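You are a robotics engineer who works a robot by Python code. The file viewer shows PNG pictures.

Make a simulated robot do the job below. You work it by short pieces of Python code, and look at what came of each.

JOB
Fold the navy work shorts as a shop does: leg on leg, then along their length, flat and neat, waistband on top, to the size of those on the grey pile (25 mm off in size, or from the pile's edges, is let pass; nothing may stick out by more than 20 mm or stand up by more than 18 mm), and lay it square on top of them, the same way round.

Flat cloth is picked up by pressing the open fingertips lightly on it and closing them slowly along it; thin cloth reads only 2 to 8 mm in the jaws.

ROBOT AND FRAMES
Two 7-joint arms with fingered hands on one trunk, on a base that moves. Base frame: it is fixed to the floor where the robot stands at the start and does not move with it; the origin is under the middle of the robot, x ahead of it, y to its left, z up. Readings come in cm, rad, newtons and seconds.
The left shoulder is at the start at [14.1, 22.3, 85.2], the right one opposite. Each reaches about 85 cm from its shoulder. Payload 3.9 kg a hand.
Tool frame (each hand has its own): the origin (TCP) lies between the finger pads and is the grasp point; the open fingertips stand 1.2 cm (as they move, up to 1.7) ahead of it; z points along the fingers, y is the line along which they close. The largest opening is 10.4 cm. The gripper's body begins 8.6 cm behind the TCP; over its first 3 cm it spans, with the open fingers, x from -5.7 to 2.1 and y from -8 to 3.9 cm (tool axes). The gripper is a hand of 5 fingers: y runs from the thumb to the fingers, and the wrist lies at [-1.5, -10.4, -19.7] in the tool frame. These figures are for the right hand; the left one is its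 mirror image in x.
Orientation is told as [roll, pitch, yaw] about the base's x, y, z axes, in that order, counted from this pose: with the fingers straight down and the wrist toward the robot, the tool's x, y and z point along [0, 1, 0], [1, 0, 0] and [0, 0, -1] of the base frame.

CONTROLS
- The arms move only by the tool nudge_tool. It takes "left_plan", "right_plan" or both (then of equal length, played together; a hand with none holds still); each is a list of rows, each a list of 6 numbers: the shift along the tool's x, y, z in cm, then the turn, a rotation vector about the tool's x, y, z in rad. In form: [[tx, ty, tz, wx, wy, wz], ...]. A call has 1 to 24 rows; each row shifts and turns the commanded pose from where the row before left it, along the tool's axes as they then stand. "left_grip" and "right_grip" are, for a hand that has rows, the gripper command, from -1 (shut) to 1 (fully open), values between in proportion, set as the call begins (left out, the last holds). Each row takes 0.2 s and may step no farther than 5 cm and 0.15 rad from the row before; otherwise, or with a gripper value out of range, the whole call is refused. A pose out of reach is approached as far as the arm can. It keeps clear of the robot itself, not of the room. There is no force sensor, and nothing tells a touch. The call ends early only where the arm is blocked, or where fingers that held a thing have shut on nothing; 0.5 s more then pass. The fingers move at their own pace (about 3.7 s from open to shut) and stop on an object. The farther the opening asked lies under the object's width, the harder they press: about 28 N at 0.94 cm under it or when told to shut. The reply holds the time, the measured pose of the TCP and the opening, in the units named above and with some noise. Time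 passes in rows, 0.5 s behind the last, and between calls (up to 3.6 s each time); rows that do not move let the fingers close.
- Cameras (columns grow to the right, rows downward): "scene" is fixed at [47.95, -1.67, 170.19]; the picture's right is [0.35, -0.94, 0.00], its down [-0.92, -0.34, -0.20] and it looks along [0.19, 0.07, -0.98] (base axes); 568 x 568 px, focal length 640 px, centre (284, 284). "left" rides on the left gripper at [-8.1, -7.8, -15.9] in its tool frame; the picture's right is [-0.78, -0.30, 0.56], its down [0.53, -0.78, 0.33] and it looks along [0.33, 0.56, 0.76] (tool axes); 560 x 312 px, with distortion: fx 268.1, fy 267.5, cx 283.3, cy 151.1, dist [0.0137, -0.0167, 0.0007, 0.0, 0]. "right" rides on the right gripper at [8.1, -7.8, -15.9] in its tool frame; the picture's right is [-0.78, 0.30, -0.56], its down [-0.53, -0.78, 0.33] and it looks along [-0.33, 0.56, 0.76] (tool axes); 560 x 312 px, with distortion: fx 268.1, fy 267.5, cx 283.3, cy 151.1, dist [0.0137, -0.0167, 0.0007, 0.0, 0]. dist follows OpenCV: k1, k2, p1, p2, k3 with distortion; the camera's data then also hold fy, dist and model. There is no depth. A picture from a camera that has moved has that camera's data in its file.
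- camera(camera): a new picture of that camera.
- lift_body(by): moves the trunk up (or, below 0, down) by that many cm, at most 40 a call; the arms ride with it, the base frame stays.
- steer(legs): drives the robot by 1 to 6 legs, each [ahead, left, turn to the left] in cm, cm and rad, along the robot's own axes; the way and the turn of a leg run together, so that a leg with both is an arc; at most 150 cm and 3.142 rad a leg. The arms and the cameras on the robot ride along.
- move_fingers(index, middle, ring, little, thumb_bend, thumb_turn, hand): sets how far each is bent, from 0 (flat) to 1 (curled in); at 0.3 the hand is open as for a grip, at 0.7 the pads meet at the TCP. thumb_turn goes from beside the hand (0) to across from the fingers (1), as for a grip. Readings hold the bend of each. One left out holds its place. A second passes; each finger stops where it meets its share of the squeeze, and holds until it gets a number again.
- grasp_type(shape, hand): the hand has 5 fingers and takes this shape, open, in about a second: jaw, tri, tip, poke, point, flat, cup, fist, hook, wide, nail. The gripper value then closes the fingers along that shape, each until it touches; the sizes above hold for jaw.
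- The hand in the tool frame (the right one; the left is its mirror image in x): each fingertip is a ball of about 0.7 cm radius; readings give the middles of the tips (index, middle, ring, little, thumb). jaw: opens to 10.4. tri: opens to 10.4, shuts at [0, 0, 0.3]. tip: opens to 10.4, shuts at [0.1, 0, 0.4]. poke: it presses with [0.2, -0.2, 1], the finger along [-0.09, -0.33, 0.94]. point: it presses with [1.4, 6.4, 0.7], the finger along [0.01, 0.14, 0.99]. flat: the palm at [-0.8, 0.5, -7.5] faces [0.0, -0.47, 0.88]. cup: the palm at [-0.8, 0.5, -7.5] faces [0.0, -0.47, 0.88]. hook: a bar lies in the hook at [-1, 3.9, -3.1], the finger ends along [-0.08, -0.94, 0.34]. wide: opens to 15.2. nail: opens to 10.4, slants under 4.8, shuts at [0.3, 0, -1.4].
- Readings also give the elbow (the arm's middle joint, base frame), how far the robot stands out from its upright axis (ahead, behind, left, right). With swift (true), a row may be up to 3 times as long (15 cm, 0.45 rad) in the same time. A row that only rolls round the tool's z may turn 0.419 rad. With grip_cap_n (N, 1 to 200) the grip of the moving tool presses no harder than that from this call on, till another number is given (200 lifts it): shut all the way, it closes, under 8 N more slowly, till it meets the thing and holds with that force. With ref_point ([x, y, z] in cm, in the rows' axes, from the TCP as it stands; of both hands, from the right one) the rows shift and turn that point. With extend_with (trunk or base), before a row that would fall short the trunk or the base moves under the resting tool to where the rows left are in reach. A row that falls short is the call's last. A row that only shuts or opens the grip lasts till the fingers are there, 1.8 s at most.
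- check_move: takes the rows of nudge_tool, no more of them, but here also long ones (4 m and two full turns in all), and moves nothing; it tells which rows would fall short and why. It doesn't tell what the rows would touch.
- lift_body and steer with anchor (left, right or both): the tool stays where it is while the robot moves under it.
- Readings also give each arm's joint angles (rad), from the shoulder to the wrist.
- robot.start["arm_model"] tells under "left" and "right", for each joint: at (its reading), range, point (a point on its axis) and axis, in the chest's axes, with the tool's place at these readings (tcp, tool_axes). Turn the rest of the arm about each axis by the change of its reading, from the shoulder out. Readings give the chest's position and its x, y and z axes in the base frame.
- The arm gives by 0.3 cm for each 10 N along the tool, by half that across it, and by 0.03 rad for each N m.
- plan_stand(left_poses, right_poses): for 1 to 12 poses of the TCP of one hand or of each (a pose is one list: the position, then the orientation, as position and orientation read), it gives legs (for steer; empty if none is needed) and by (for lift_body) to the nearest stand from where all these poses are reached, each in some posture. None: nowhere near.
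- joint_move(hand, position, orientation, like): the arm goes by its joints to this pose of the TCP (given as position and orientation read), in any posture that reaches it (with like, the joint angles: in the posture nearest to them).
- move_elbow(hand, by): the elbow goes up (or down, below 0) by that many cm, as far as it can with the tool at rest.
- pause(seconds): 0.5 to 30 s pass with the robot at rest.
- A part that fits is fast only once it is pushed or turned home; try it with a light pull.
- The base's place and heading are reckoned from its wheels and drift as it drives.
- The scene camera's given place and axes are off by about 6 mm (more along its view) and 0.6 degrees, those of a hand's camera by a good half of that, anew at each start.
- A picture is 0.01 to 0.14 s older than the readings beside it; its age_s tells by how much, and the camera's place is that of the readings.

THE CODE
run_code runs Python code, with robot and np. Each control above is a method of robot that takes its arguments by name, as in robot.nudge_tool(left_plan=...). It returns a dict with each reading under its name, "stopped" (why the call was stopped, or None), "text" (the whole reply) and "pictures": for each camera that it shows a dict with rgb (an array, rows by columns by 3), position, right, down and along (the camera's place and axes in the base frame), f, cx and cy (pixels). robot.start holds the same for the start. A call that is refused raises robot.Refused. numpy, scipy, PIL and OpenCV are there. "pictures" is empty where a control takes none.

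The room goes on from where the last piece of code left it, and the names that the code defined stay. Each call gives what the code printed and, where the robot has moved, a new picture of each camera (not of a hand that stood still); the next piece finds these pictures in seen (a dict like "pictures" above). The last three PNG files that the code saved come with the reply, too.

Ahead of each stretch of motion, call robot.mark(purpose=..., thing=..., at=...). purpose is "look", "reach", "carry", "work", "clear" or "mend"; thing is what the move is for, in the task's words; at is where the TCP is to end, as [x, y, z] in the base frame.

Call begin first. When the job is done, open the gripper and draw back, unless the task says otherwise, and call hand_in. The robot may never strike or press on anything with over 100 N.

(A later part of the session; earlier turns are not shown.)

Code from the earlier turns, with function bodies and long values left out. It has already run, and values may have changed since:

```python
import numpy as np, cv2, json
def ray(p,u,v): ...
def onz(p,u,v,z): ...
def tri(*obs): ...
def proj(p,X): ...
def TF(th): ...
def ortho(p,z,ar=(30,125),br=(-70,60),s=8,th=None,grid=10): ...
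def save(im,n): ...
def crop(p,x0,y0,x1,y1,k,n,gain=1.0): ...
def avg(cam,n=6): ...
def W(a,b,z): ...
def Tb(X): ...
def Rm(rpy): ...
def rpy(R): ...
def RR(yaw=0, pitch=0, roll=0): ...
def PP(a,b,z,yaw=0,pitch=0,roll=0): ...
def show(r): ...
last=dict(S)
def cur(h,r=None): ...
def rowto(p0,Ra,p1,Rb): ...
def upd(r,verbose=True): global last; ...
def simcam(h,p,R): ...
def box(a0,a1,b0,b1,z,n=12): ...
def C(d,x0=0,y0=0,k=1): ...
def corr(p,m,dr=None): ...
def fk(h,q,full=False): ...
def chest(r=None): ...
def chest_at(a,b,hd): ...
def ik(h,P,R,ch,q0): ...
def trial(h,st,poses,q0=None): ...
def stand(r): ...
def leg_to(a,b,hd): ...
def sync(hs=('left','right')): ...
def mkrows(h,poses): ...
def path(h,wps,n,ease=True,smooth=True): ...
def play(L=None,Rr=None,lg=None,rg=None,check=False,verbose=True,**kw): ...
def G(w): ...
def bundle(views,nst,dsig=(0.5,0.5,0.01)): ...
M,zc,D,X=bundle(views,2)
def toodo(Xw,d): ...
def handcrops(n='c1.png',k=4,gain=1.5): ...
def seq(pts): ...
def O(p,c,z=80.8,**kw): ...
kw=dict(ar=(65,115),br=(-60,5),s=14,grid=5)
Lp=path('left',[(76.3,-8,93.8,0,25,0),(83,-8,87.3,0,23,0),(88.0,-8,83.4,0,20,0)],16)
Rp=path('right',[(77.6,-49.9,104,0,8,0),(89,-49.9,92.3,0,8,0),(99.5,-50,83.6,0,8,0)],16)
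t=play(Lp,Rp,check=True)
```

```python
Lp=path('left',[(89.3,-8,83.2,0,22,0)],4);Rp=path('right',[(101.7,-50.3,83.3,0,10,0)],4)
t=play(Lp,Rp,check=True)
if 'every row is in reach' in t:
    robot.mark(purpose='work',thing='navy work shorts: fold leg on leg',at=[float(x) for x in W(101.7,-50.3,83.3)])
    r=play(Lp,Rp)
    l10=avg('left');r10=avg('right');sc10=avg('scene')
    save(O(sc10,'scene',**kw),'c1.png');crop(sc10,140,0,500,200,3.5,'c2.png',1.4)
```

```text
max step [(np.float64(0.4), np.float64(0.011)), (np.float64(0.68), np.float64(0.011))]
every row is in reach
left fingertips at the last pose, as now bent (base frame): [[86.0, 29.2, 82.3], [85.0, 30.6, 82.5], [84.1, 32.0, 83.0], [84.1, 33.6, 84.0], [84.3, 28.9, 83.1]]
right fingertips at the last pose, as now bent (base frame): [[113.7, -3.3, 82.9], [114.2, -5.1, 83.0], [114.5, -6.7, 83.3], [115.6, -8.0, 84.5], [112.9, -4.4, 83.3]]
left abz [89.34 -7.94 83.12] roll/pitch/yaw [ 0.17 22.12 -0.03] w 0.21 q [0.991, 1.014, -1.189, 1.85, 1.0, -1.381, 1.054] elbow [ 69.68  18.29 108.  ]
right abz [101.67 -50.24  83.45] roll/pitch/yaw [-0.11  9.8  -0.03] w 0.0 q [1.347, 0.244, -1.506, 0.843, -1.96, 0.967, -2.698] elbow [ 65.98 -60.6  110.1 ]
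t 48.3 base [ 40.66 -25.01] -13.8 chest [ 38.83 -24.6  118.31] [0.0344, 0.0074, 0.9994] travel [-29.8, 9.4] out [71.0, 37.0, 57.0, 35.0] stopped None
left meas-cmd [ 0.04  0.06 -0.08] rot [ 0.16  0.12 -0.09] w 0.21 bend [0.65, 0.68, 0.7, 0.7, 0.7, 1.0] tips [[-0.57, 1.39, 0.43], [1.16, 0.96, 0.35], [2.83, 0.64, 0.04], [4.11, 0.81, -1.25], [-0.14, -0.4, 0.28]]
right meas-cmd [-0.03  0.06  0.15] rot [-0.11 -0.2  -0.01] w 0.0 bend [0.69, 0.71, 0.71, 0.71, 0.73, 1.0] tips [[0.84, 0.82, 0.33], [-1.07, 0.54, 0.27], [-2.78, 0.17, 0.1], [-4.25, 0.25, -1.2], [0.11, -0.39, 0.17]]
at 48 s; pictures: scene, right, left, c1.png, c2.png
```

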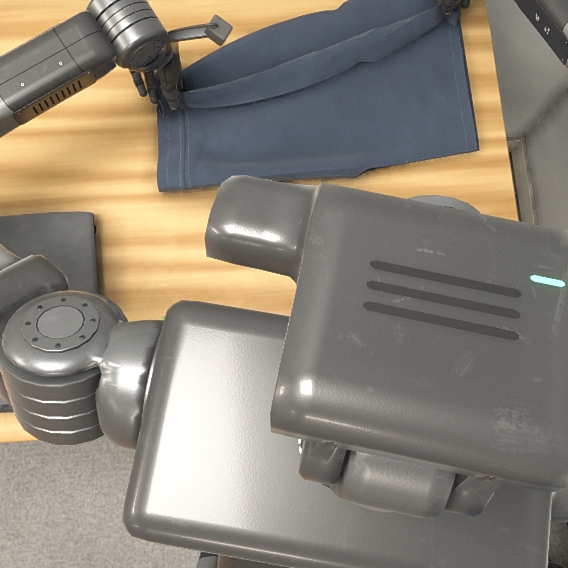

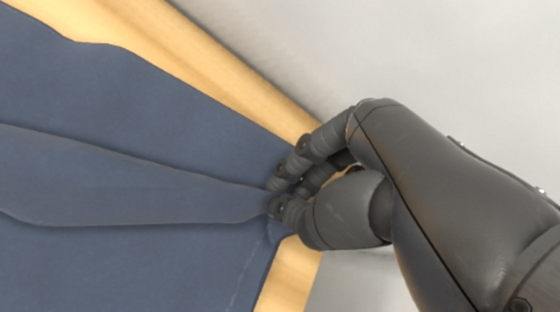

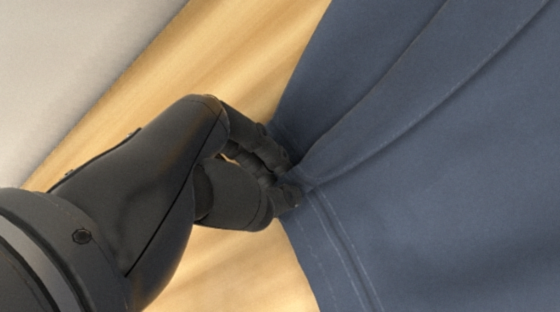

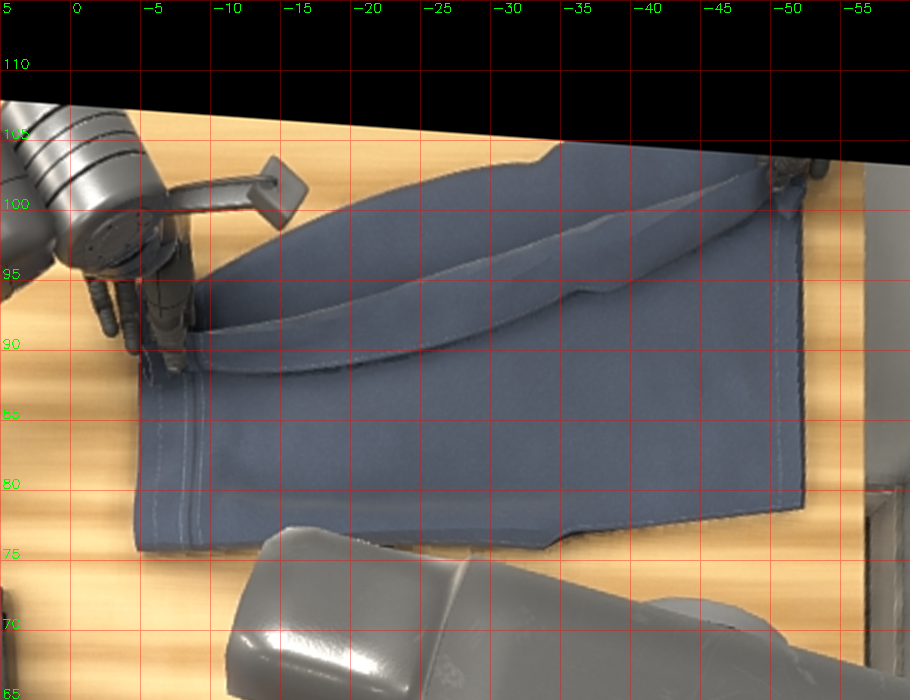

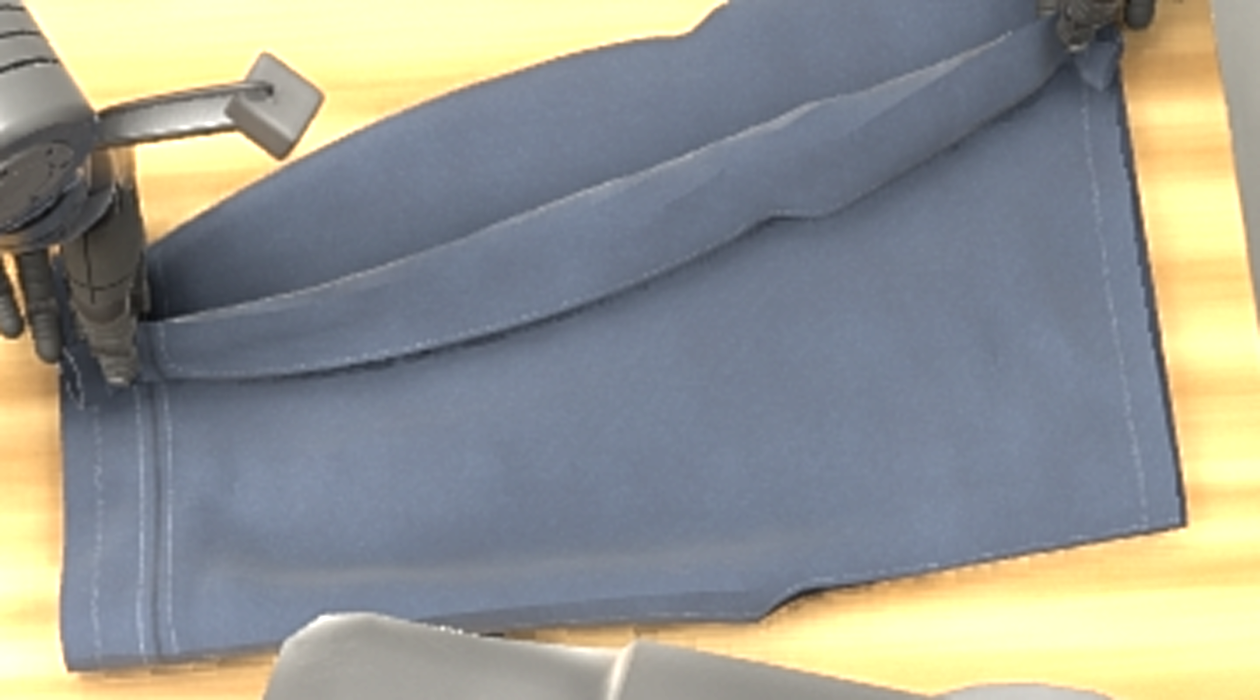

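```python
Lp=seq([(a,-8,z,0,p,0) for a,z,p in [(89.3,83.2,22),(89.4,83.3,22),(89.6,83.4,21),(89.9,83.5,20),(90.3,83.6,18),(90.9,83.8,16),(91.7,84,14),(92.6,84.3,12),(93.6,84.9,10),(94.5,86.3,8),(95,88.8,5),(95,92,2),(95,94,0)]])
Rp=seq([(a,-50.3,z,0,p,0) for a,z,p in [(101.7,83.3,10),(101.8,83.3,10),(102,83.4,9),(102.3,83.5,8),(102.6,83.6,6),(103,83.7,4),(103.5,83.9,2),(104,84.2,0),(104.4,84.9,-2),(104.6,86.3,-3),(104.3,88.8,-3),(103,92,-2),(102,94,0)]])
t=play(Lp,Rp,check=True)
if 'every row is in reach' in t:
    robot.mark(purpose='clear',thing='navy work shorts',at=[float(x) for x in W(102,-50.3,94)])
    r=play(Lp,Rp,G(3.6),G(3.6))
    l11=avg('left');r11=avg('right');sc11=avg('scene')
    save(O(sc11,'scene',**kw),'c1.png');save(O(l11,'left',**kw),'c2.png');save(O(r11,'right',**kw),'c3.png')
```

```text
max step [(np.float64(3.2), np.float64(0.052)), (np.float64(3.45), np.float64(0.035))]
every row is in reach
left fingertips at the last pose, as now bent (base frame): [[91.4, 31.6, 93.6], [90.3, 33.0, 93.6], [89.3, 34.4, 94.0], [88.9, 35.7, 95.2], [89.6, 31.2, 93.7]]
right fingertips at the last pose, as now bent (base frame): [[114.0, -3.1, 93.7], [114.5, -5.0, 93.8], [114.8, -6.6, 94.0], [115.6, -8.0, 95.3], [113.2, -4.2, 93.9]]
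left abz [94.84 -8.   94.05] roll/pitch/yaw [ 0.23  0.   -0.14] w 3.81 q [1.119, 1.087, -1.122, 2.03, 0.792, -1.396, 1.141] elbow [ 69.44  19.71 111.1 ]
right abz [101.99 -50.29  94.14] roll/pitch/yaw [ 0.11  0.11 -0.14] w 3.67 q [1.484, 0.405, -1.491, 1.182, -2.053, 1.012, -2.499] elbow [ 64.26 -65.42 114.6 ]
t 52.6 base [ 40.66 -25.01] -13.8 chest [ 38.83 -24.62 118.26] [0.0346, 0.0073, 0.9994] travel [-29.8, 9.4] out [72.0, 37.0, 58.0, 40.0] stopped None
left meas-cmd [-0.16 -0.    0.05] rot [ 0.23 -0.   -0.14] w 3.81 bend [0.56, 0.56, 0.56, 0.56, 0.54, 1.0] tips [[-0.64, 2.49, 0.42], [1.11, 2.5, 0.38], [2.75, 2.53, 0.06], [4.2, 2.82, -1.19], [0.02, -2.6, 0.24]]
right meas-cmd [-0.01  0.01  0.14] rot [ 0.11  0.11 -0.14] w 3.67 bend [0.56, 0.56, 0.56, 0.56, 0.55, 1.0] tips [[0.59, 2.46, 0.42], [-1.07, 2.48, 0.47], [-2.69, 2.51, 0.06], [-4.34, 2.81, -1.21], [0.0, -2.57, 0.36]]
at 53 s; pictures: scene, right, left, c1.png, c2.png, c3.png
```

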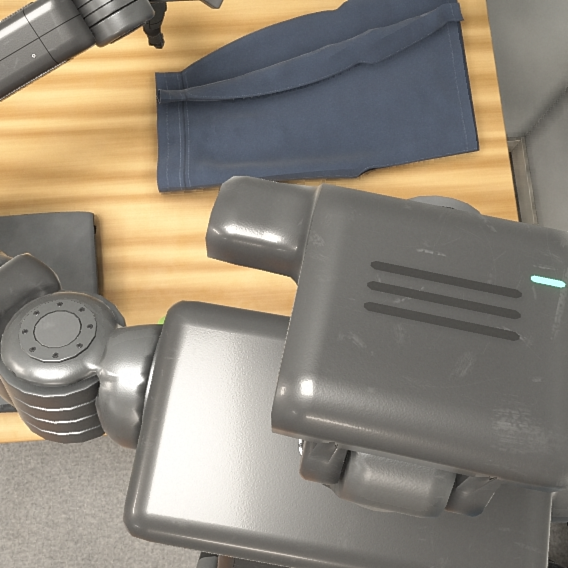

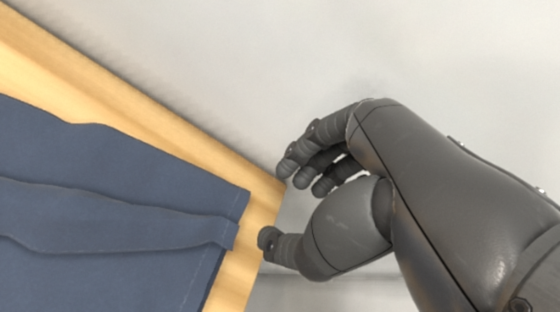

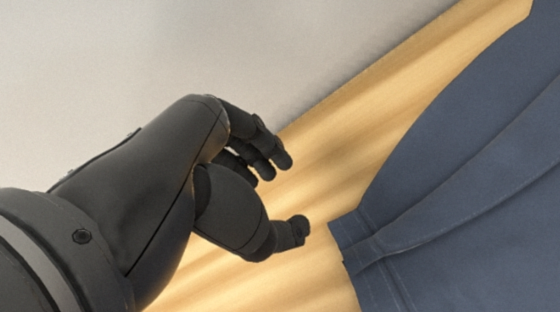

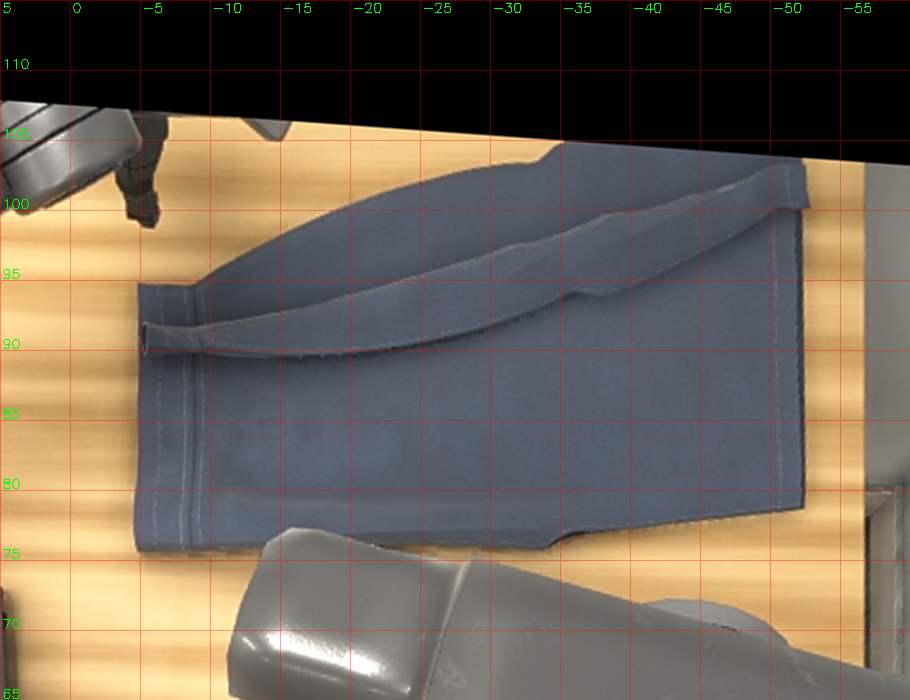

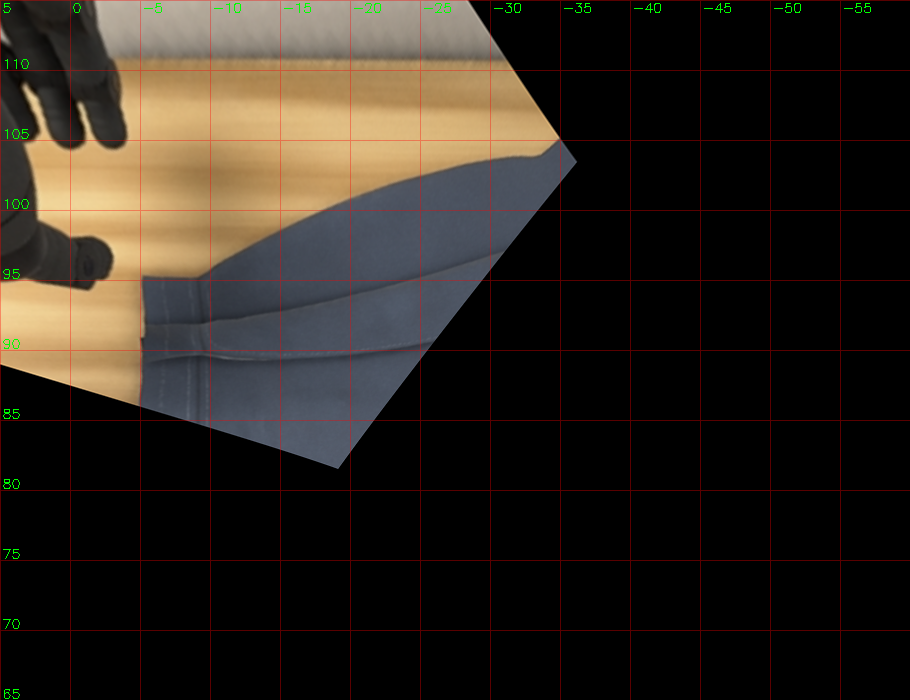

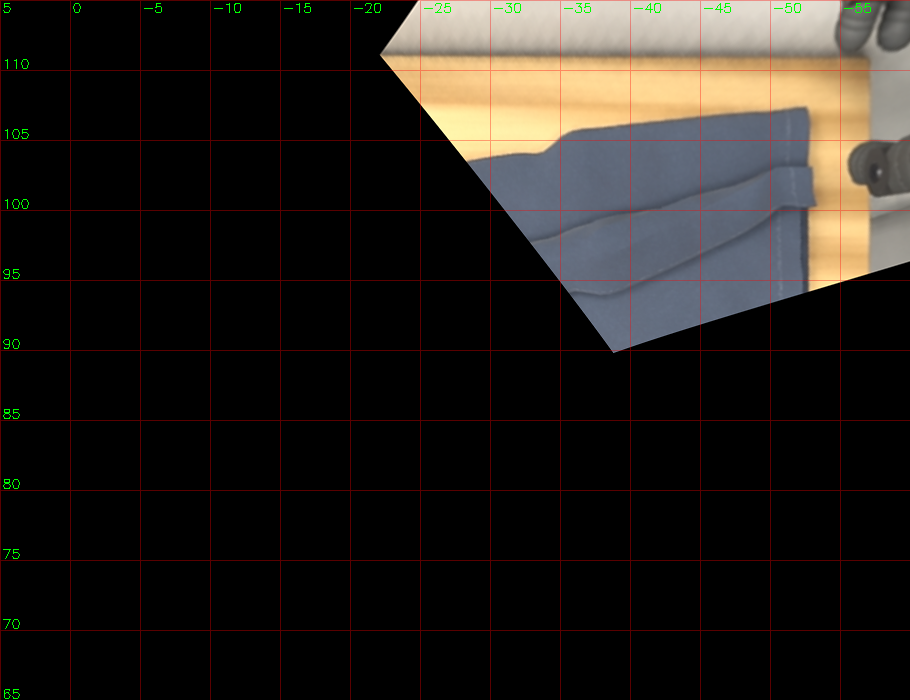

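```python
crop(sc11,145,0,485,130,4,'c1.png',1.6)
crop(l11,310,20,560,312,4,'c2.png',1.8)
crop(r11,0,90,280,312,4,'c3.png',1.4)
```

```text
at 53 s; pictures: c1.png, c2.png, c3.png
```

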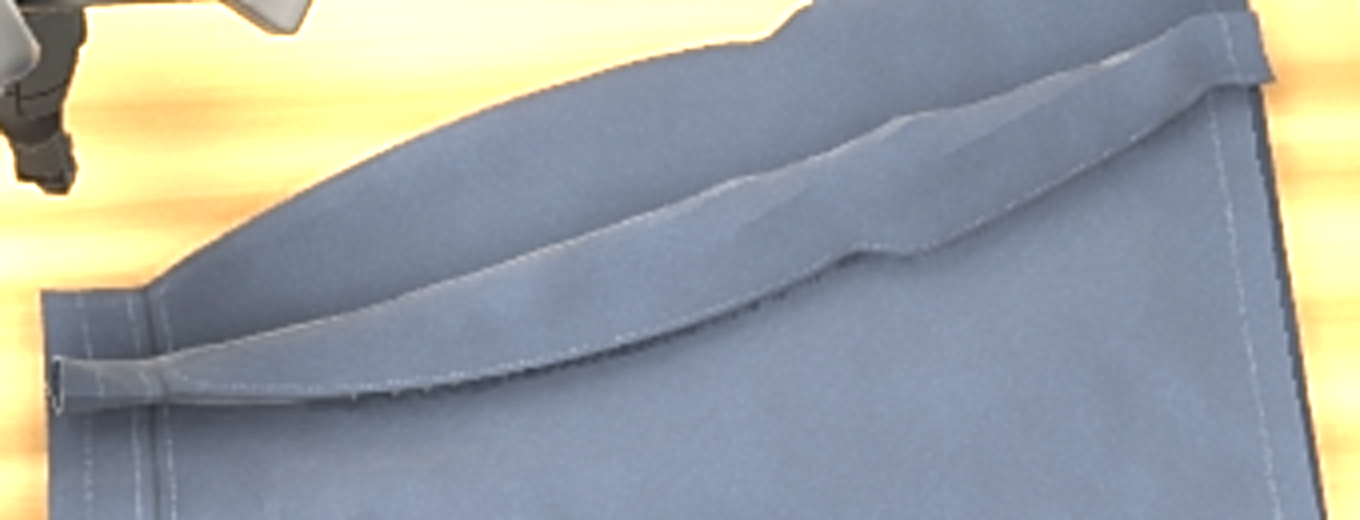

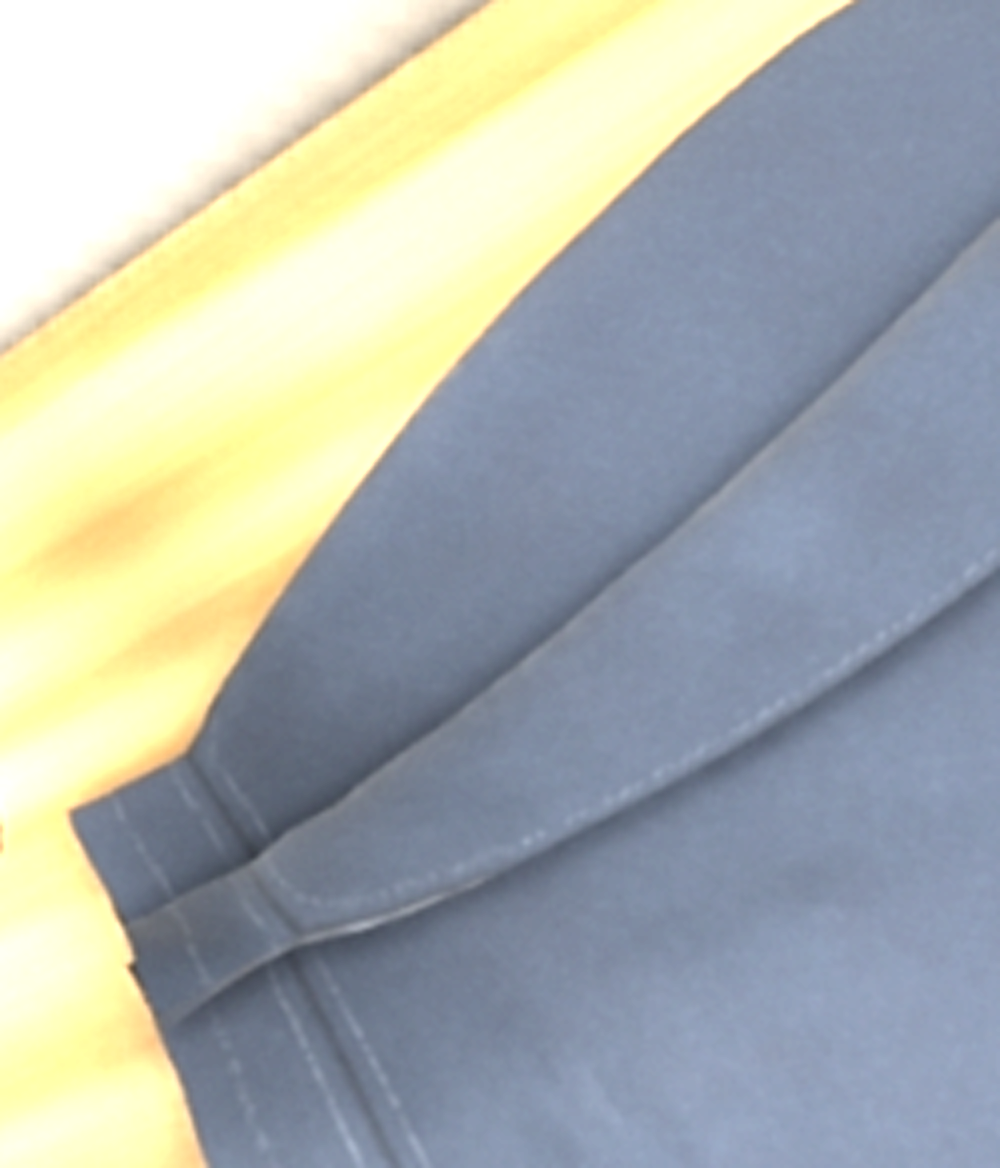

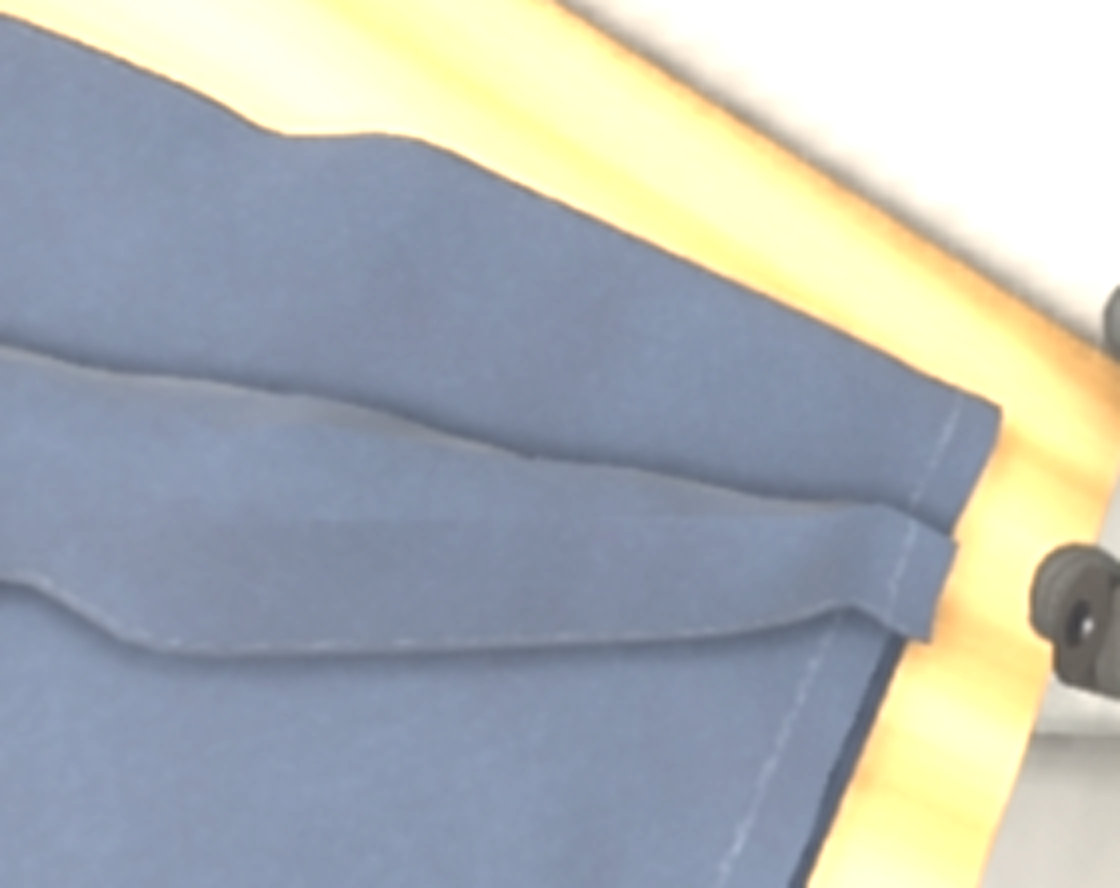

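```python
def sp(u,v): return (145+u/4,v/4)
def lp(u,v): return (310+u/4,20+v/4)
def rp(u,v): return (u/4,90+v/4)
qs=corr(sc11,M['scene']);ql=corr(l11,M['left']);qr=corr(r11,M['right'])
A=np.array([onz(qs,*sp(42,290),80.85),onz(qs,*sp(148,287),80.85),onz(qs,*sp(765,41),80.8),onz(qs,*sp(812,3),80.8)])
B=np.array([onz(ql,*lp(70,812),80.85),onz(ql,*lp(190,754),80.85),onz(qr,*rp(285,135),80.8),onz(qr,*rp(415,138),80.8)])
for a,b in zip(A,B): print(Tb(a),Tb(b),Tb(b-a))
dS=(B-A).mean(0)
def scene_odo(p):
    q=corr(p,M['scene']);q['position']=q['position']+dS;return q
qs=scene_odo(sc11)
for n,a,(q,b) in [('flap edge at waistband seam',sp(160,398),(ql,lp(298,942))),('crest',sp(155,360),(ql,lp(252,862))),('waist tip',sp(56,412),(ql,lp(172,1025))),('main at seam',sp(158,410),(ql,lp(293,955))),('hem tip',sp(1277,80),(qr,rp(930,640))),('hem crest',sp(1255,13),(qr,rp(957,543))),('notch',sp(862,250),(qr,rp(20,580))),('notch2',sp(912,253),(qr,rp(150,648))),('kink',sp(1210,85),(qr,rp(848,605)))]:
    Xx,e=tri((qs,*a),(q,*b));print(n,Tb(Xx),np.round(e,2))
```

```text
[94.74 -4.91 80.85] [95.23 -5.26 80.85] [ 0.5  -0.36  0.  ]
[94.57 -8.93 80.85] [95.07 -9.22 80.85] [ 0.5  -0.29  0.  ]
[103.31 -33.3   80.8 ] [104.11 -33.8   80.8 ] [ 0.81 -0.5   0.  ]
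[104.82 -35.27  80.8 ] [105.6  -35.82  80.8 ] [ 0.78 -0.54  0.  ]
flap edge at waistband seam [89.44 -9.96 83.04] [0.07 0.07]
crest [91.65 -9.62 81.83] [0. 0.]
waist tip [88.97 -6.26 83.25] [0.19 0.19]
main at seam [89.27 -9.7  82.55] [0.04 0.04]
hem tip [100.18 -52.95  81.83] [0.05 0.05]
hem crest [102.43 -52.17  82.83] [0. 0.]
notch [ 94.13 -36.28  82.18] [0.14 0.14]
notch2 [ 94.02 -38.41  81.69] [0.08 0.08]
kink [100.01 -50.36  82.08] [0.02 0.02]
at 53 s; pictures: none, as the robot has not moved
```

```python
Lp=path('left',[(77.5,-20,91,12,10,0)],8);Rp=path('right',[(82.5,-44,91,12,10,0)],8)
t=play(Lp,Rp,check=True)
if 'every row is in reach' in t:
    robot.mark(purpose='mend',thing='navy work shorts: turned-back edge of the top leg',at=[float(x) for x in W(82.5,-44,91)])
    r=play(Lp,Rp,verbose=False)
    r=upd(robot.grasp_type(shape='flat',hand='left'),False)
    r=upd(robot.grasp_type(shape='flat',hand='right'))
    def tips(h):
        P,R=cur(h);return np.array([Tb(P+R@np.array(t)) for t in last[h+'_fingertips']])
    for h in('left','right'): print(h,last[h+'_fingertips'],last[h+'_bend']);print(tips(h))
    for c in('scene','left','right'): robot.camera(camera=c)
```

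```text
max step [(np.float64(3.39), np.float64(0.043)), (np.float64(3.28), np.float64(0.043))]
every row is in reach
left fingertips at the last pose, as now bent (base frame): [[81.1, 14.4, 90.2], [80.1, 15.7, 90.2], [79.2, 17.2, 90.6], [78.7, 18.6, 91.7], [76.7, 11.9, 91.2]]
right fingertips at the last pose, as now bent (base frame): [[94.8, -4.5, 90.3], [95.8, -5.9, 90.3], [96.8, -7.1, 90.6], [98.2, -8.1, 91.8], [91.1, -7.9, 91.2]]
left meas-cmd [-0.03 -0.   -0.05] rot [ 0.32 -0.14 -0.27] w 3.81 bend [0.56, 0.56, 0.56, 0.56, 0.54, 1.0] tips [[-0.64, 2.49, 0.42], [1.11, 2.5, 0.38], [2.75, 2.53, 0.06], [4.2, 2.82, -1.19], [0.02, -2.6, 0.24]]
right meas-cmd [ 0.01 -0.03  0.11] rot [ 0.04 -0.2   0.18] w 3.67 bend [0.56, 0.56, 0.56, 0.56, 0.55, 1.0] tips [[0.59, 2.46, 0.42], [-1.07, 2.48, 0.47], [-2.69, 2.51, 0.06], [-4.34, 2.81, -1.21], [0.0, -2.57, 0.36]]
left abz [ 77.46 -19.99  90.97] roll/pitch/yaw [ 0.29  9.8  11.77] w 9.59 q [1.213, 0.71, -1.4, 2.344, 0.85, -1.908, 1.927] elbow [ 76.14   9.48 108.6 ]
right abz [ 82.5  -44.03  91.12] roll/pitch/yaw [ 0.11  9.68 12.18] w 9.59 q [1.44, 0.665, -1.559, 1.93, -2.087, 1.215, -2.253] elbow [ 58.57 -71.74 113.9 ]
t 57.2 base [ 40.66 -25.01] -13.8 chest [ 38.73 -24.7  118.34] [0.0338, 0.0062, 0.9994] travel [-29.8, 9.4] out [56.0, 37.0, 49.0, 47.0] stopped None
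left [[-1.17, 9.55, -2.56], [1.12, 10.58, -1.87], [3.25, 9.85, -2.42], [5.52, 7.55, -3.67], [-3.99, 5.66, -4.71]] [0.0, 0.0, 0.0, 0.0, 0.7, 0.0]
[[ 87.34 -19.14  91.86]
 [ 87.75 -16.71  91.02]
 [ 86.71 -14.76  91.69]
 [ 84.24 -12.96  93.33]
 [ 84.52 -22.62  94.63]]
right [[1.13, 9.39, -2.09], [-1.13, 10.47, -1.81], [-3.22, 9.15, -1.88], [-5.42, 7.02, -2.95], [4.61, 5.37, -4.58]] [0.02, 0.01, 0.05, 0.1, 0.73, 0.22]
[[ 91.65 -40.9   91.6 ]
 [ 93.12 -42.89  91.14]
 [ 92.3  -45.21  91.43]
 [ 90.89 -47.77  92.84]
 [ 87.46 -38.25  94.74]]
at 57 s; pictures: scene, right, left
```

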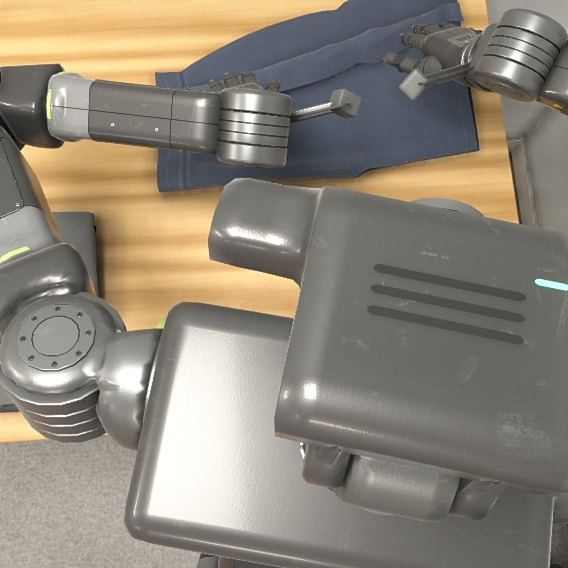

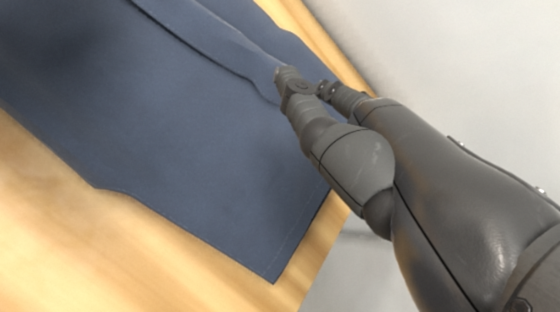

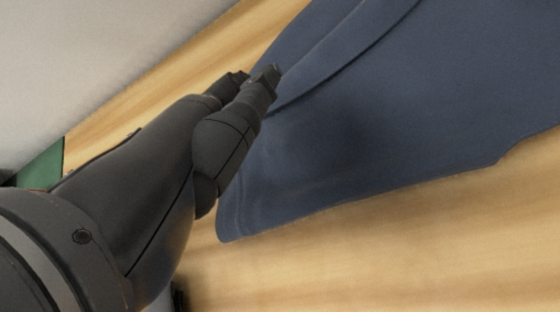

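```python
for h in('left','right'): r=upd(robot.move_fingers(hand=h,index=0.04,ring=0.035),False)
for h in('left','right'): print(h,last[h+'_fingertips'],last[h+'_bend'])
MT={'left':np.array([1.12,10.58,-1.87]),'right':np.array([-1.12,10.58,-1.87])}
def tipwp(h,a,b,z,yaw,pitch,roll=0):
    R=RR(yaw,pitch,roll);return tuple(Tb(W(a,b,z)-R@MT[h]))+(yaw,pitch,roll)
d15=np.array([np.cos(np.radians(14)),np.sin(np.radians(14))])
FL=np.array([93.2,-16.2]);FR=np.array([100.0,-41.0])   # points on the flap's fold line
def st(h,F,s,dz,pitch=2): p=F+s*d15;return tipwp(h,p[0],p[1],82.05+dz,13,pitch)
Lp=path('left',[st('left',FL,-6.8,2.0),st('left',FL,-6.0,0.05)],6)
Rp=path('right',[st('right',FR,-7.6,2.0),st('right',FR,-6.8,0.0)],6)
Lp+=seq([st('left',FL,s,0.05) for s in (-5.2,-4.4,-3.6,-2.8,-2.2)]);Rp+=seq([st('right',FR,s,0) for s in (-6,-5.2,-4.4,-3.6,-2.8)])
t=play(Lp,Rp,check=True)
if 'every row is in reach' in t:
    robot.mark(purpose='mend',thing='navy work shorts: turned-back edge of the top leg',at=[float(x) for x in Rp[-1][0]])
    r=play(Lp,Rp)
    for h in('left','right'): print(tips(h))
    sc12=avg('scene');crop(sc12,145,0,485,200,4,'c1.png',1.6)
```

```text
left [[-1.14, 9.2, -1.93], [1.12, 10.58, -1.87], [3.15, 9.53, -1.98], [5.52, 7.59, -3.57], [-3.99, 5.66, -4.71]] [0.04, 0.0, 0.02, 0.0, 0.7, 0.0]
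right [[1.15, 9.3, -2.0], [-0.99, 10.57, -1.89], [-3.16, 9.49, -2.09], [-5.4, 7.23, -3.25], [4.02, 5.57, -4.71]] [0.03, 0.0, 0.03, 0.02, 0.71, 0.0]
max step [(np.float64(2.22), np.float64(0.045)), (np.float64(2.21), np.float64(0.045))]
every row is in reach
left fingertips at the last pose, as now bent (base frame): [[90.1, 19.4, 82.3], [89.9, 22.0, 82.1], [87.8, 23.0, 82.4], [84.9, 23.7, 83.9], [89.1, 14.9, 85.1]]
right fingertips at the last pose, as now bent (base frame): [[103.5, 2.8, 82.3], [105.8, 1.9, 82.2], [106.2, -0.5, 82.4], [105.8, -3.6, 83.7], [98.8, 2.9, 85.2]]
left abz [ 80.9  -20.19  80.61] roll/pitch/yaw [ 0.17  2.01 12.75] w 3.88 q [1.197, 0.665, -1.765, 2.152, 0.508, -1.679, 2.051] elbow [ 76.24   8.23 107.1 ]
right abz [ 86.66 -42.93  80.71] roll/pitch/yaw [-0.11  2.12 12.86] w 3.88 q [1.236, 0.583, -1.635, 1.737, -2.421, 0.948, -2.199] elbow [ 58.89 -69.58 107.8 ]
t 61.9 base [ 40.66 -25.01] -13.8 chest [ 38.76 -24.7  118.24] [0.0345, 0.0064, 0.9994] travel [-29.8, 9.4] out [60.0, 37.0, 48.0, 45.0] stopped None
left meas-cmd [-0.05  0.03  0.01] rot [ 0.17  0.04 -0.26] w 3.88 bend [0.04, 0.0, 0.02, 0.0, 0.7, 0.0] tips [[-1.14, 9.2, -1.93], [1.12, 10.58, -1.87], [3.15, 9.53, -1.98], [5.52, 7.59, -3.57], [-3.99, 5.66, -4.71]]
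right meas-cmd [-0.01  0.05  0.16] rot [-0.14  0.09 -0.13] w 3.88 bend [0.03, 0.0, 0.03, 0.01, 0.71, 0.0] tips [[1.15, 9.3, -2.0], [-0.99, 10.57, -1.89], [-3.16, 9.49, -2.09], [-5.47, 7.32, -3.41], [4.02, 5.57, -4.71]]
[[ 90.19 -19.26  82.21]
 [ 91.03 -16.75  82.11]
 [ 89.57 -15.    82.26]
 [ 87.21 -13.11  83.93]
 [ 87.46 -22.81  85.11]]
[[ 95.54 -39.72  82.36]
 [ 97.25 -41.53  82.21]
 [ 96.68 -43.88  82.45]
 [ 95.13 -46.6   83.86]
 [ 91.36 -37.73  85.2 ]]
at 62 s; pictures: scene, right, left, c1.png
```

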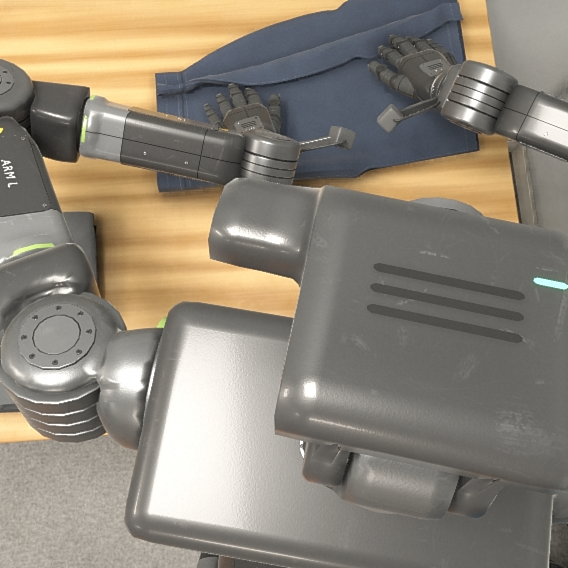

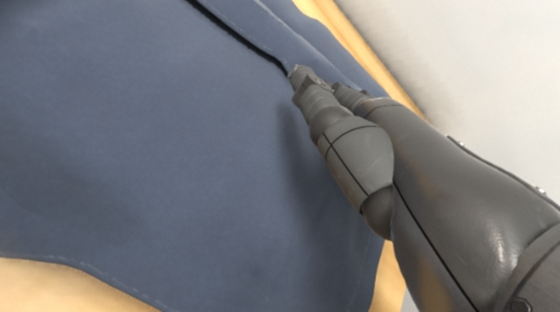

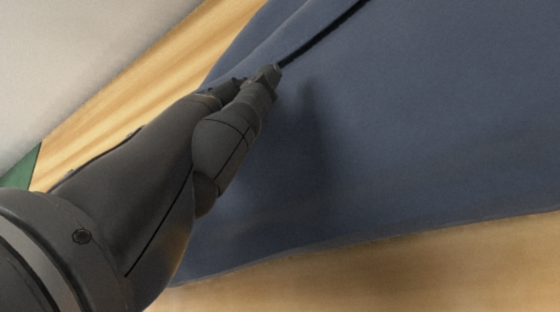

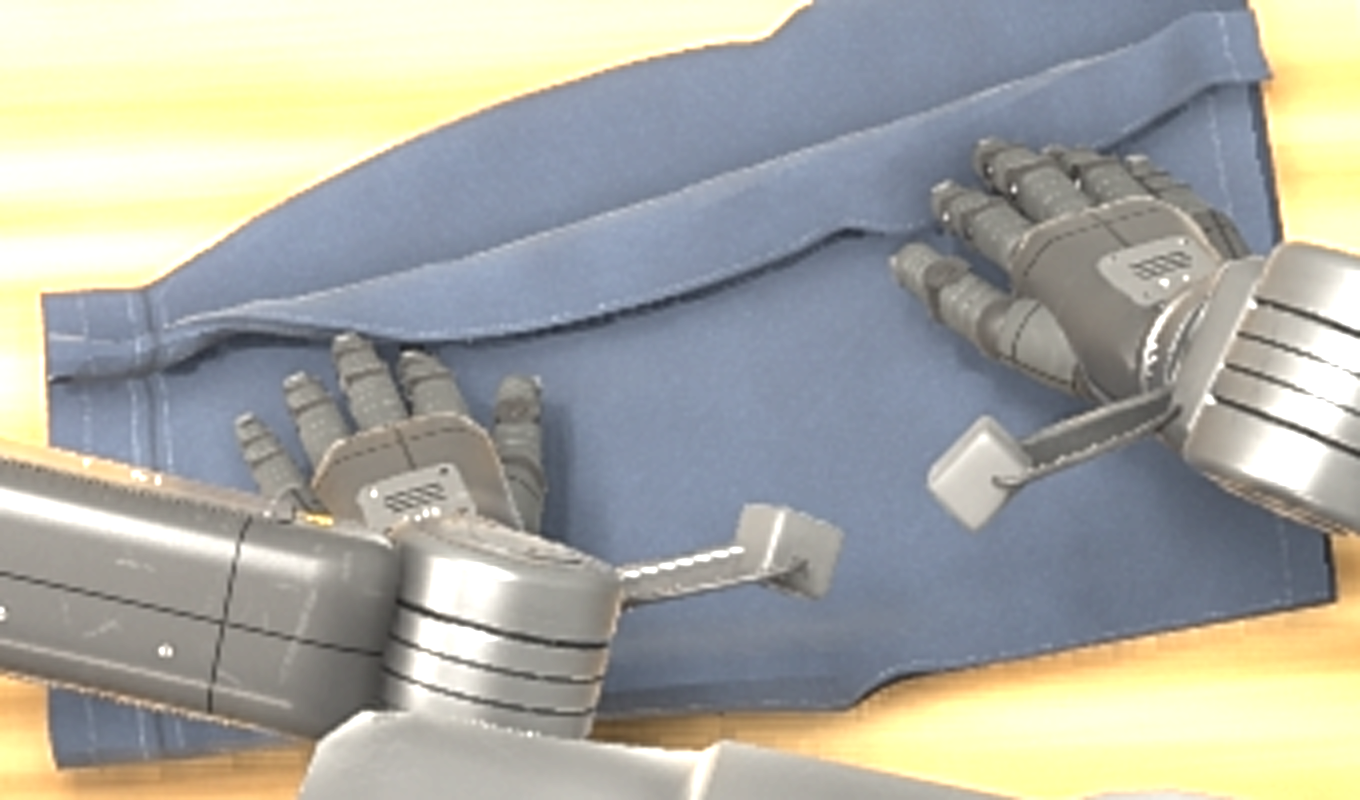

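```python
sl=np.linspace(-2.2,6.5,11)[1:];sr=np.linspace(-2.8,6.8,11)[1:]
Lp=seq([st('left',FL,s,np.interp(s,[-2.2,0.5,3,5],[0.05,0.4,0.3,0.05])) for s in sl]);Rp=seq([st('right',FR,s,np.interp(s,[-2.8,-1.8,3,6],[0,-0.2,-0.2,-0.1])) for s in sr])
t=play(Lp,Rp,check=True)
if 'every row is in reach' in t:
    robot.mark(purpose='mend',thing='navy work shorts: turned-back edge of the top leg',at=[float(x) for x in Rp[-1][0]])
    r=play(Lp,Rp)
    for h in('left','right'): print(tips(h))
    sc12=avg('scene');crop(sc12,145,0,485,200,4,'c1.png',1.6)
```

```text
max step [(np.float64(0.88), np.float64(0.0)), (np.float64(0.98), np.float64(0.0))]
every row is in reach
left fingertips at the last pose, as now bent (base frame): [[96.9, 24.8, 82.3], [96.7, 27.4, 82.1], [94.6, 28.4, 82.4], [91.7, 29.1, 83.9], [95.9, 20.4, 85.1]]
right fingertips at the last pose, as now bent (base frame): [[111.0, 8.7, 82.3], [113.3, 7.8, 82.1], [113.8, 5.4, 82.4], [113.5, 2.3, 83.7], [106.4, 8.9, 85.1]]
left abz [ 89.31 -17.97  80.54] roll/pitch/yaw [ 0.17  2.01 12.75] w 3.88 q [1.253, 0.735, -1.723, 1.943, 0.571, -1.463, 1.855] elbow [ 76.02  10.19 109.1 ]
right abz [ 95.99 -40.63  80.48] roll/pitch/yaw [-0.11  2.12 12.86] w 3.88 q [1.279, 0.333, -1.62, 1.299, -2.236, 0.845, -2.412] elbow [ 64.02 -63.01 108.1 ]
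t 65.0 base [ 40.66 -25.01] -13.8 chest [ 38.81 -24.66 118.29] [0.0346, 0.0069, 0.9994] travel [-29.8, 9.4] out [69.0, 37.0, 50.0, 38.0] stopped None
left meas-cmd [-0.08  0.14 -0.06] rot [ 0.17  0.04 -0.26] w 3.88 bend [0.04, 0.0, 0.02, 0.0, 0.7, 0.0] tips [[-1.14, 9.2, -1.93], [1.12, 10.58, -1.87], [3.15, 9.53, -1.98], [5.52, 7.59, -3.57], [-3.99, 5.66, -4.71]]
right meas-cmd [0.01 0.03 0.03] rot [-0.14  0.09 -0.13] w 3.88 bend [0.03, 0.0, 0.03, 0.0, 0.71, 0.0] tips [[1.15, 9.3, -2.0], [-0.99, 10.57, -1.89], [-3.16, 9.49, -2.09], [-5.5, 7.41, -3.52], [4.02, 5.57, -4.71]]
[[ 98.6  -17.05  82.14]
 [ 99.44 -14.54  82.04]
 [ 97.98 -12.79  82.19]
 [ 95.62 -10.9   83.86]
 [ 95.87 -20.59  85.04]]
[[104.86 -37.42  82.13]
 [106.57 -39.22  81.98]
 [106.01 -41.58  82.22]
 [104.56 -44.31  83.73]
 [100.69 -35.42  84.97]]
at 65 s; pictures: scene, right, left, c1.png
```

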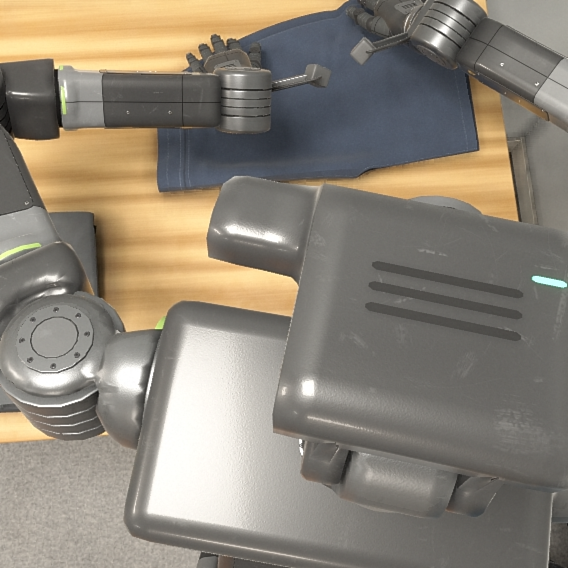

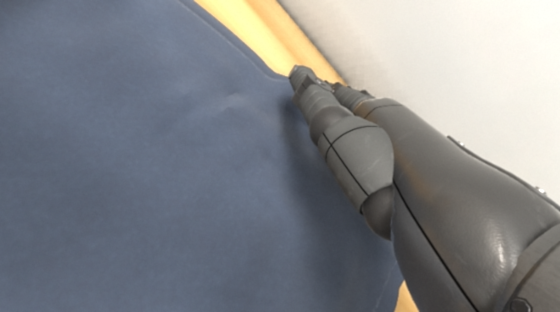

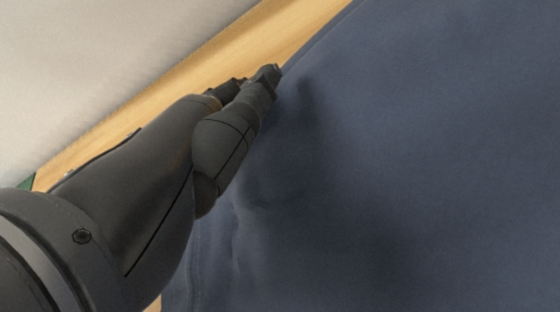

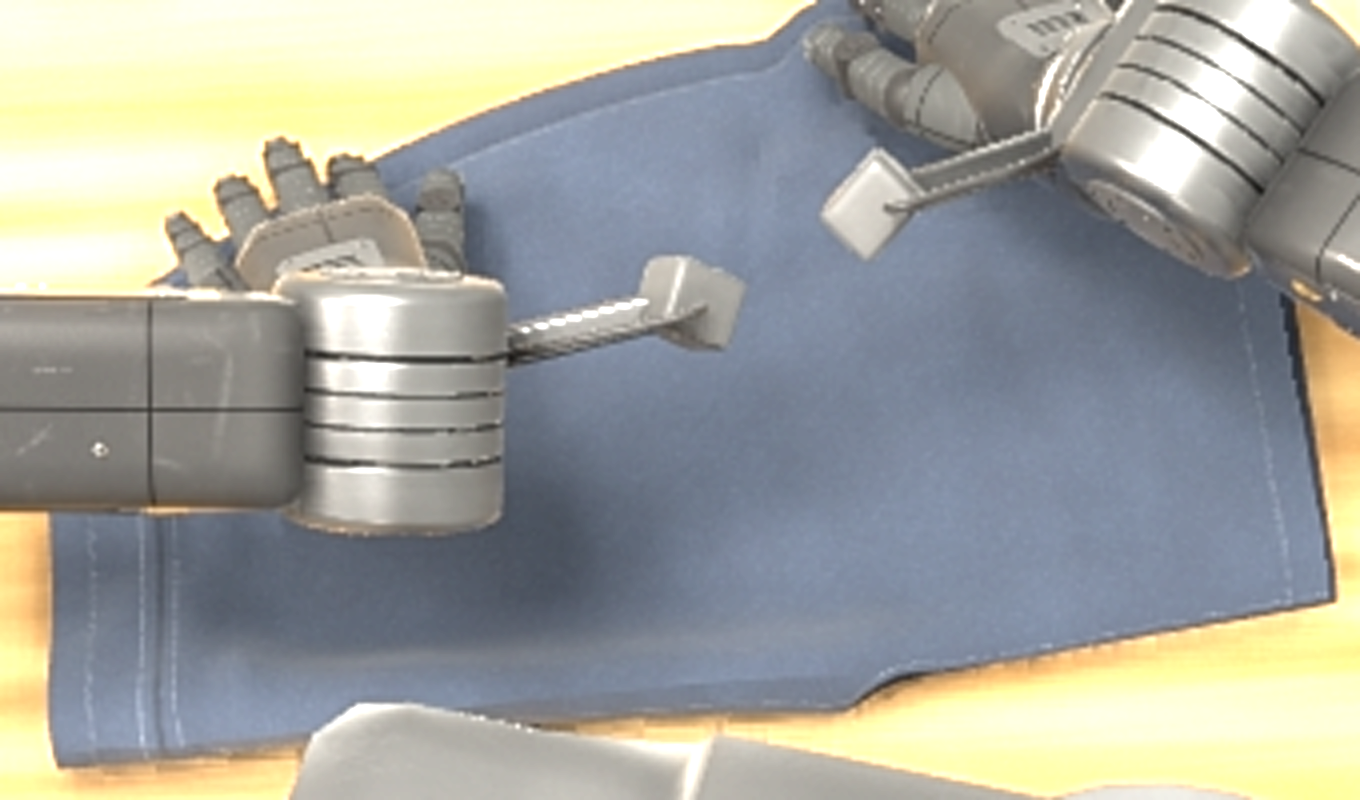

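```python
def pix(h,wp,pts):
    c=simcam(h,W(*wp[:3]),RR(*wp[3:]));return proj(c,np.array([W(*p) for p in pts]))[0].round(0)
for wp in [(88,-44,98,-25,0,0),(88,-46,100,-30,0,0),(86,-42,98,-40,0,0)]:
    print(wp,pix('right',wp,[(107,-53,81),(100,-53,81),(104,-34,81),(79,-53,81),(76,-34,81)]).tolist())
for wp in [(93,-8,98,0,0,0),(93,-14,98,0,0,0)]:
    print(wp,pix('left',wp,[(95,-5,81),(104,-34,81),(76,-5,81)]).tolist())
Lp=path('left',[(89.5,-18,85,12,2,0),(91,-12,98,-10,0,0)],9);Rp=path('right',[(95.5,-41,85,10,2,0),(87,-44,98,-30,0,0)],9)
t=play(Lp,Rp,check=True)
if 'every row is in reach' in t:
    robot.mark(purpose='clear',thing='navy work shorts',at=[float(x) for x in Rp[-1][0]])
    r=play(Lp,Rp)
    l13=avg('left');r13=avg('right');sc13=avg('scene')
    save(ortho(scene_odo(sc13),81.2,**kw),'c1.png');save(O(l13,'left',81.2,**kw),'c2.png');save(O(r13,'right',81.2,**kw),'c3.png')
```

```text
(88, -44, 98, -25, 0, 0) [[263.0, 107.0], [264.0, 146.0], [126.0, 91.0], [269.0, 302.0], [76.0, 374.0]]
(88, -46, 100, -30, 0, 0) [[237.0, 104.0], [240.0, 144.0], [91.0, 100.0], [253.0, 296.0], [62.0, 383.0]]
(86, -42, 98, -40, 0, 0) [[241.0, 79.0], [252.0, 118.0], [102.0, 90.0], [289.0, 256.0], [140.0, 357.0]]
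(93, -8, 98, 0, 0, 0) [[337.0, 222.0], [524.0, 32.0], [425.0, 421.0]]
(93, -14, 98, 0, 0, 0) [[299.0, 242.0], [471.0, 65.0], [365.0, 434.0]]
max step [(np.float64(2.64), np.float64(0.08)), (np.float64(2.88), np.float64(0.13))]
every row is in reach
left fingertips at the last pose, as now bent (base frame): [[97.0, 27.4, 100.0], [97.9, 29.9, 99.9], [96.3, 31.7, 100.1], [93.9, 33.4, 101.6], [94.2, 23.7, 102.7]]
right fingertips at the last pose, as now bent (base frame): [[106.7, -4.4, 100.1], [107.8, -6.6, 100.0], [106.5, -8.7, 100.2], [104.2, -10.8, 101.6], [103.3, -1.1, 102.8]]
left abz [ 90.9  -11.94  98.03] roll/pitch/yaw [-0.23 -0.11 -9.77] w 3.88 q [1.588, 1.114, -1.569, 2.162, 0.958, -1.299, 1.208] elbow [ 70.47  19.8  118.1 ]
right abz [ 87.01 -43.96  98.08] roll/pitch/yaw [ -0.    -0.17 -30.17] w 3.88 q [1.531, 0.464, -1.499, 1.876, -2.272, 1.688, -1.508] elbow [ 63.21 -67.03 116.2 ]
t 67.8 base [ 40.66 -25.01] -13.8 chest [ 38.74 -24.59 118.39] [0.0332, 0.0071, 0.9994] travel [-29.8, 9.4] out [61.0, 37.0, 57.0, 41.0] stopped None
left meas-cmd [-0.1   0.06  0.03] rot [-0.25 -0.07  0.23] w 3.88 bend [0.04, 0.0, 0.02, 0.0, 0.7, 0.0] tips [[-1.14, 9.2, -1.93], [1.12, 10.58, -1.87], [3.15, 9.53, -1.98], [5.52, 7.59, -3.57], [-3.99, 5.66, -4.71]]
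right meas-cmd [0.01 0.04 0.08] rot [-0.09 -0.15 -0.17] w 3.88 bend [0.03, 0.0, 0.03, 0.0, 0.71, 0.0] tips [[1.15, 9.3, -2.0], [-0.99, 10.57, -1.89], [-3.16, 9.49, -2.09], [-5.5, 7.41, -3.52], [4.02, 5.57, -4.71]]
at 68 s; pictures: scene, right, left, c1.png, c2.png, c3.png
```

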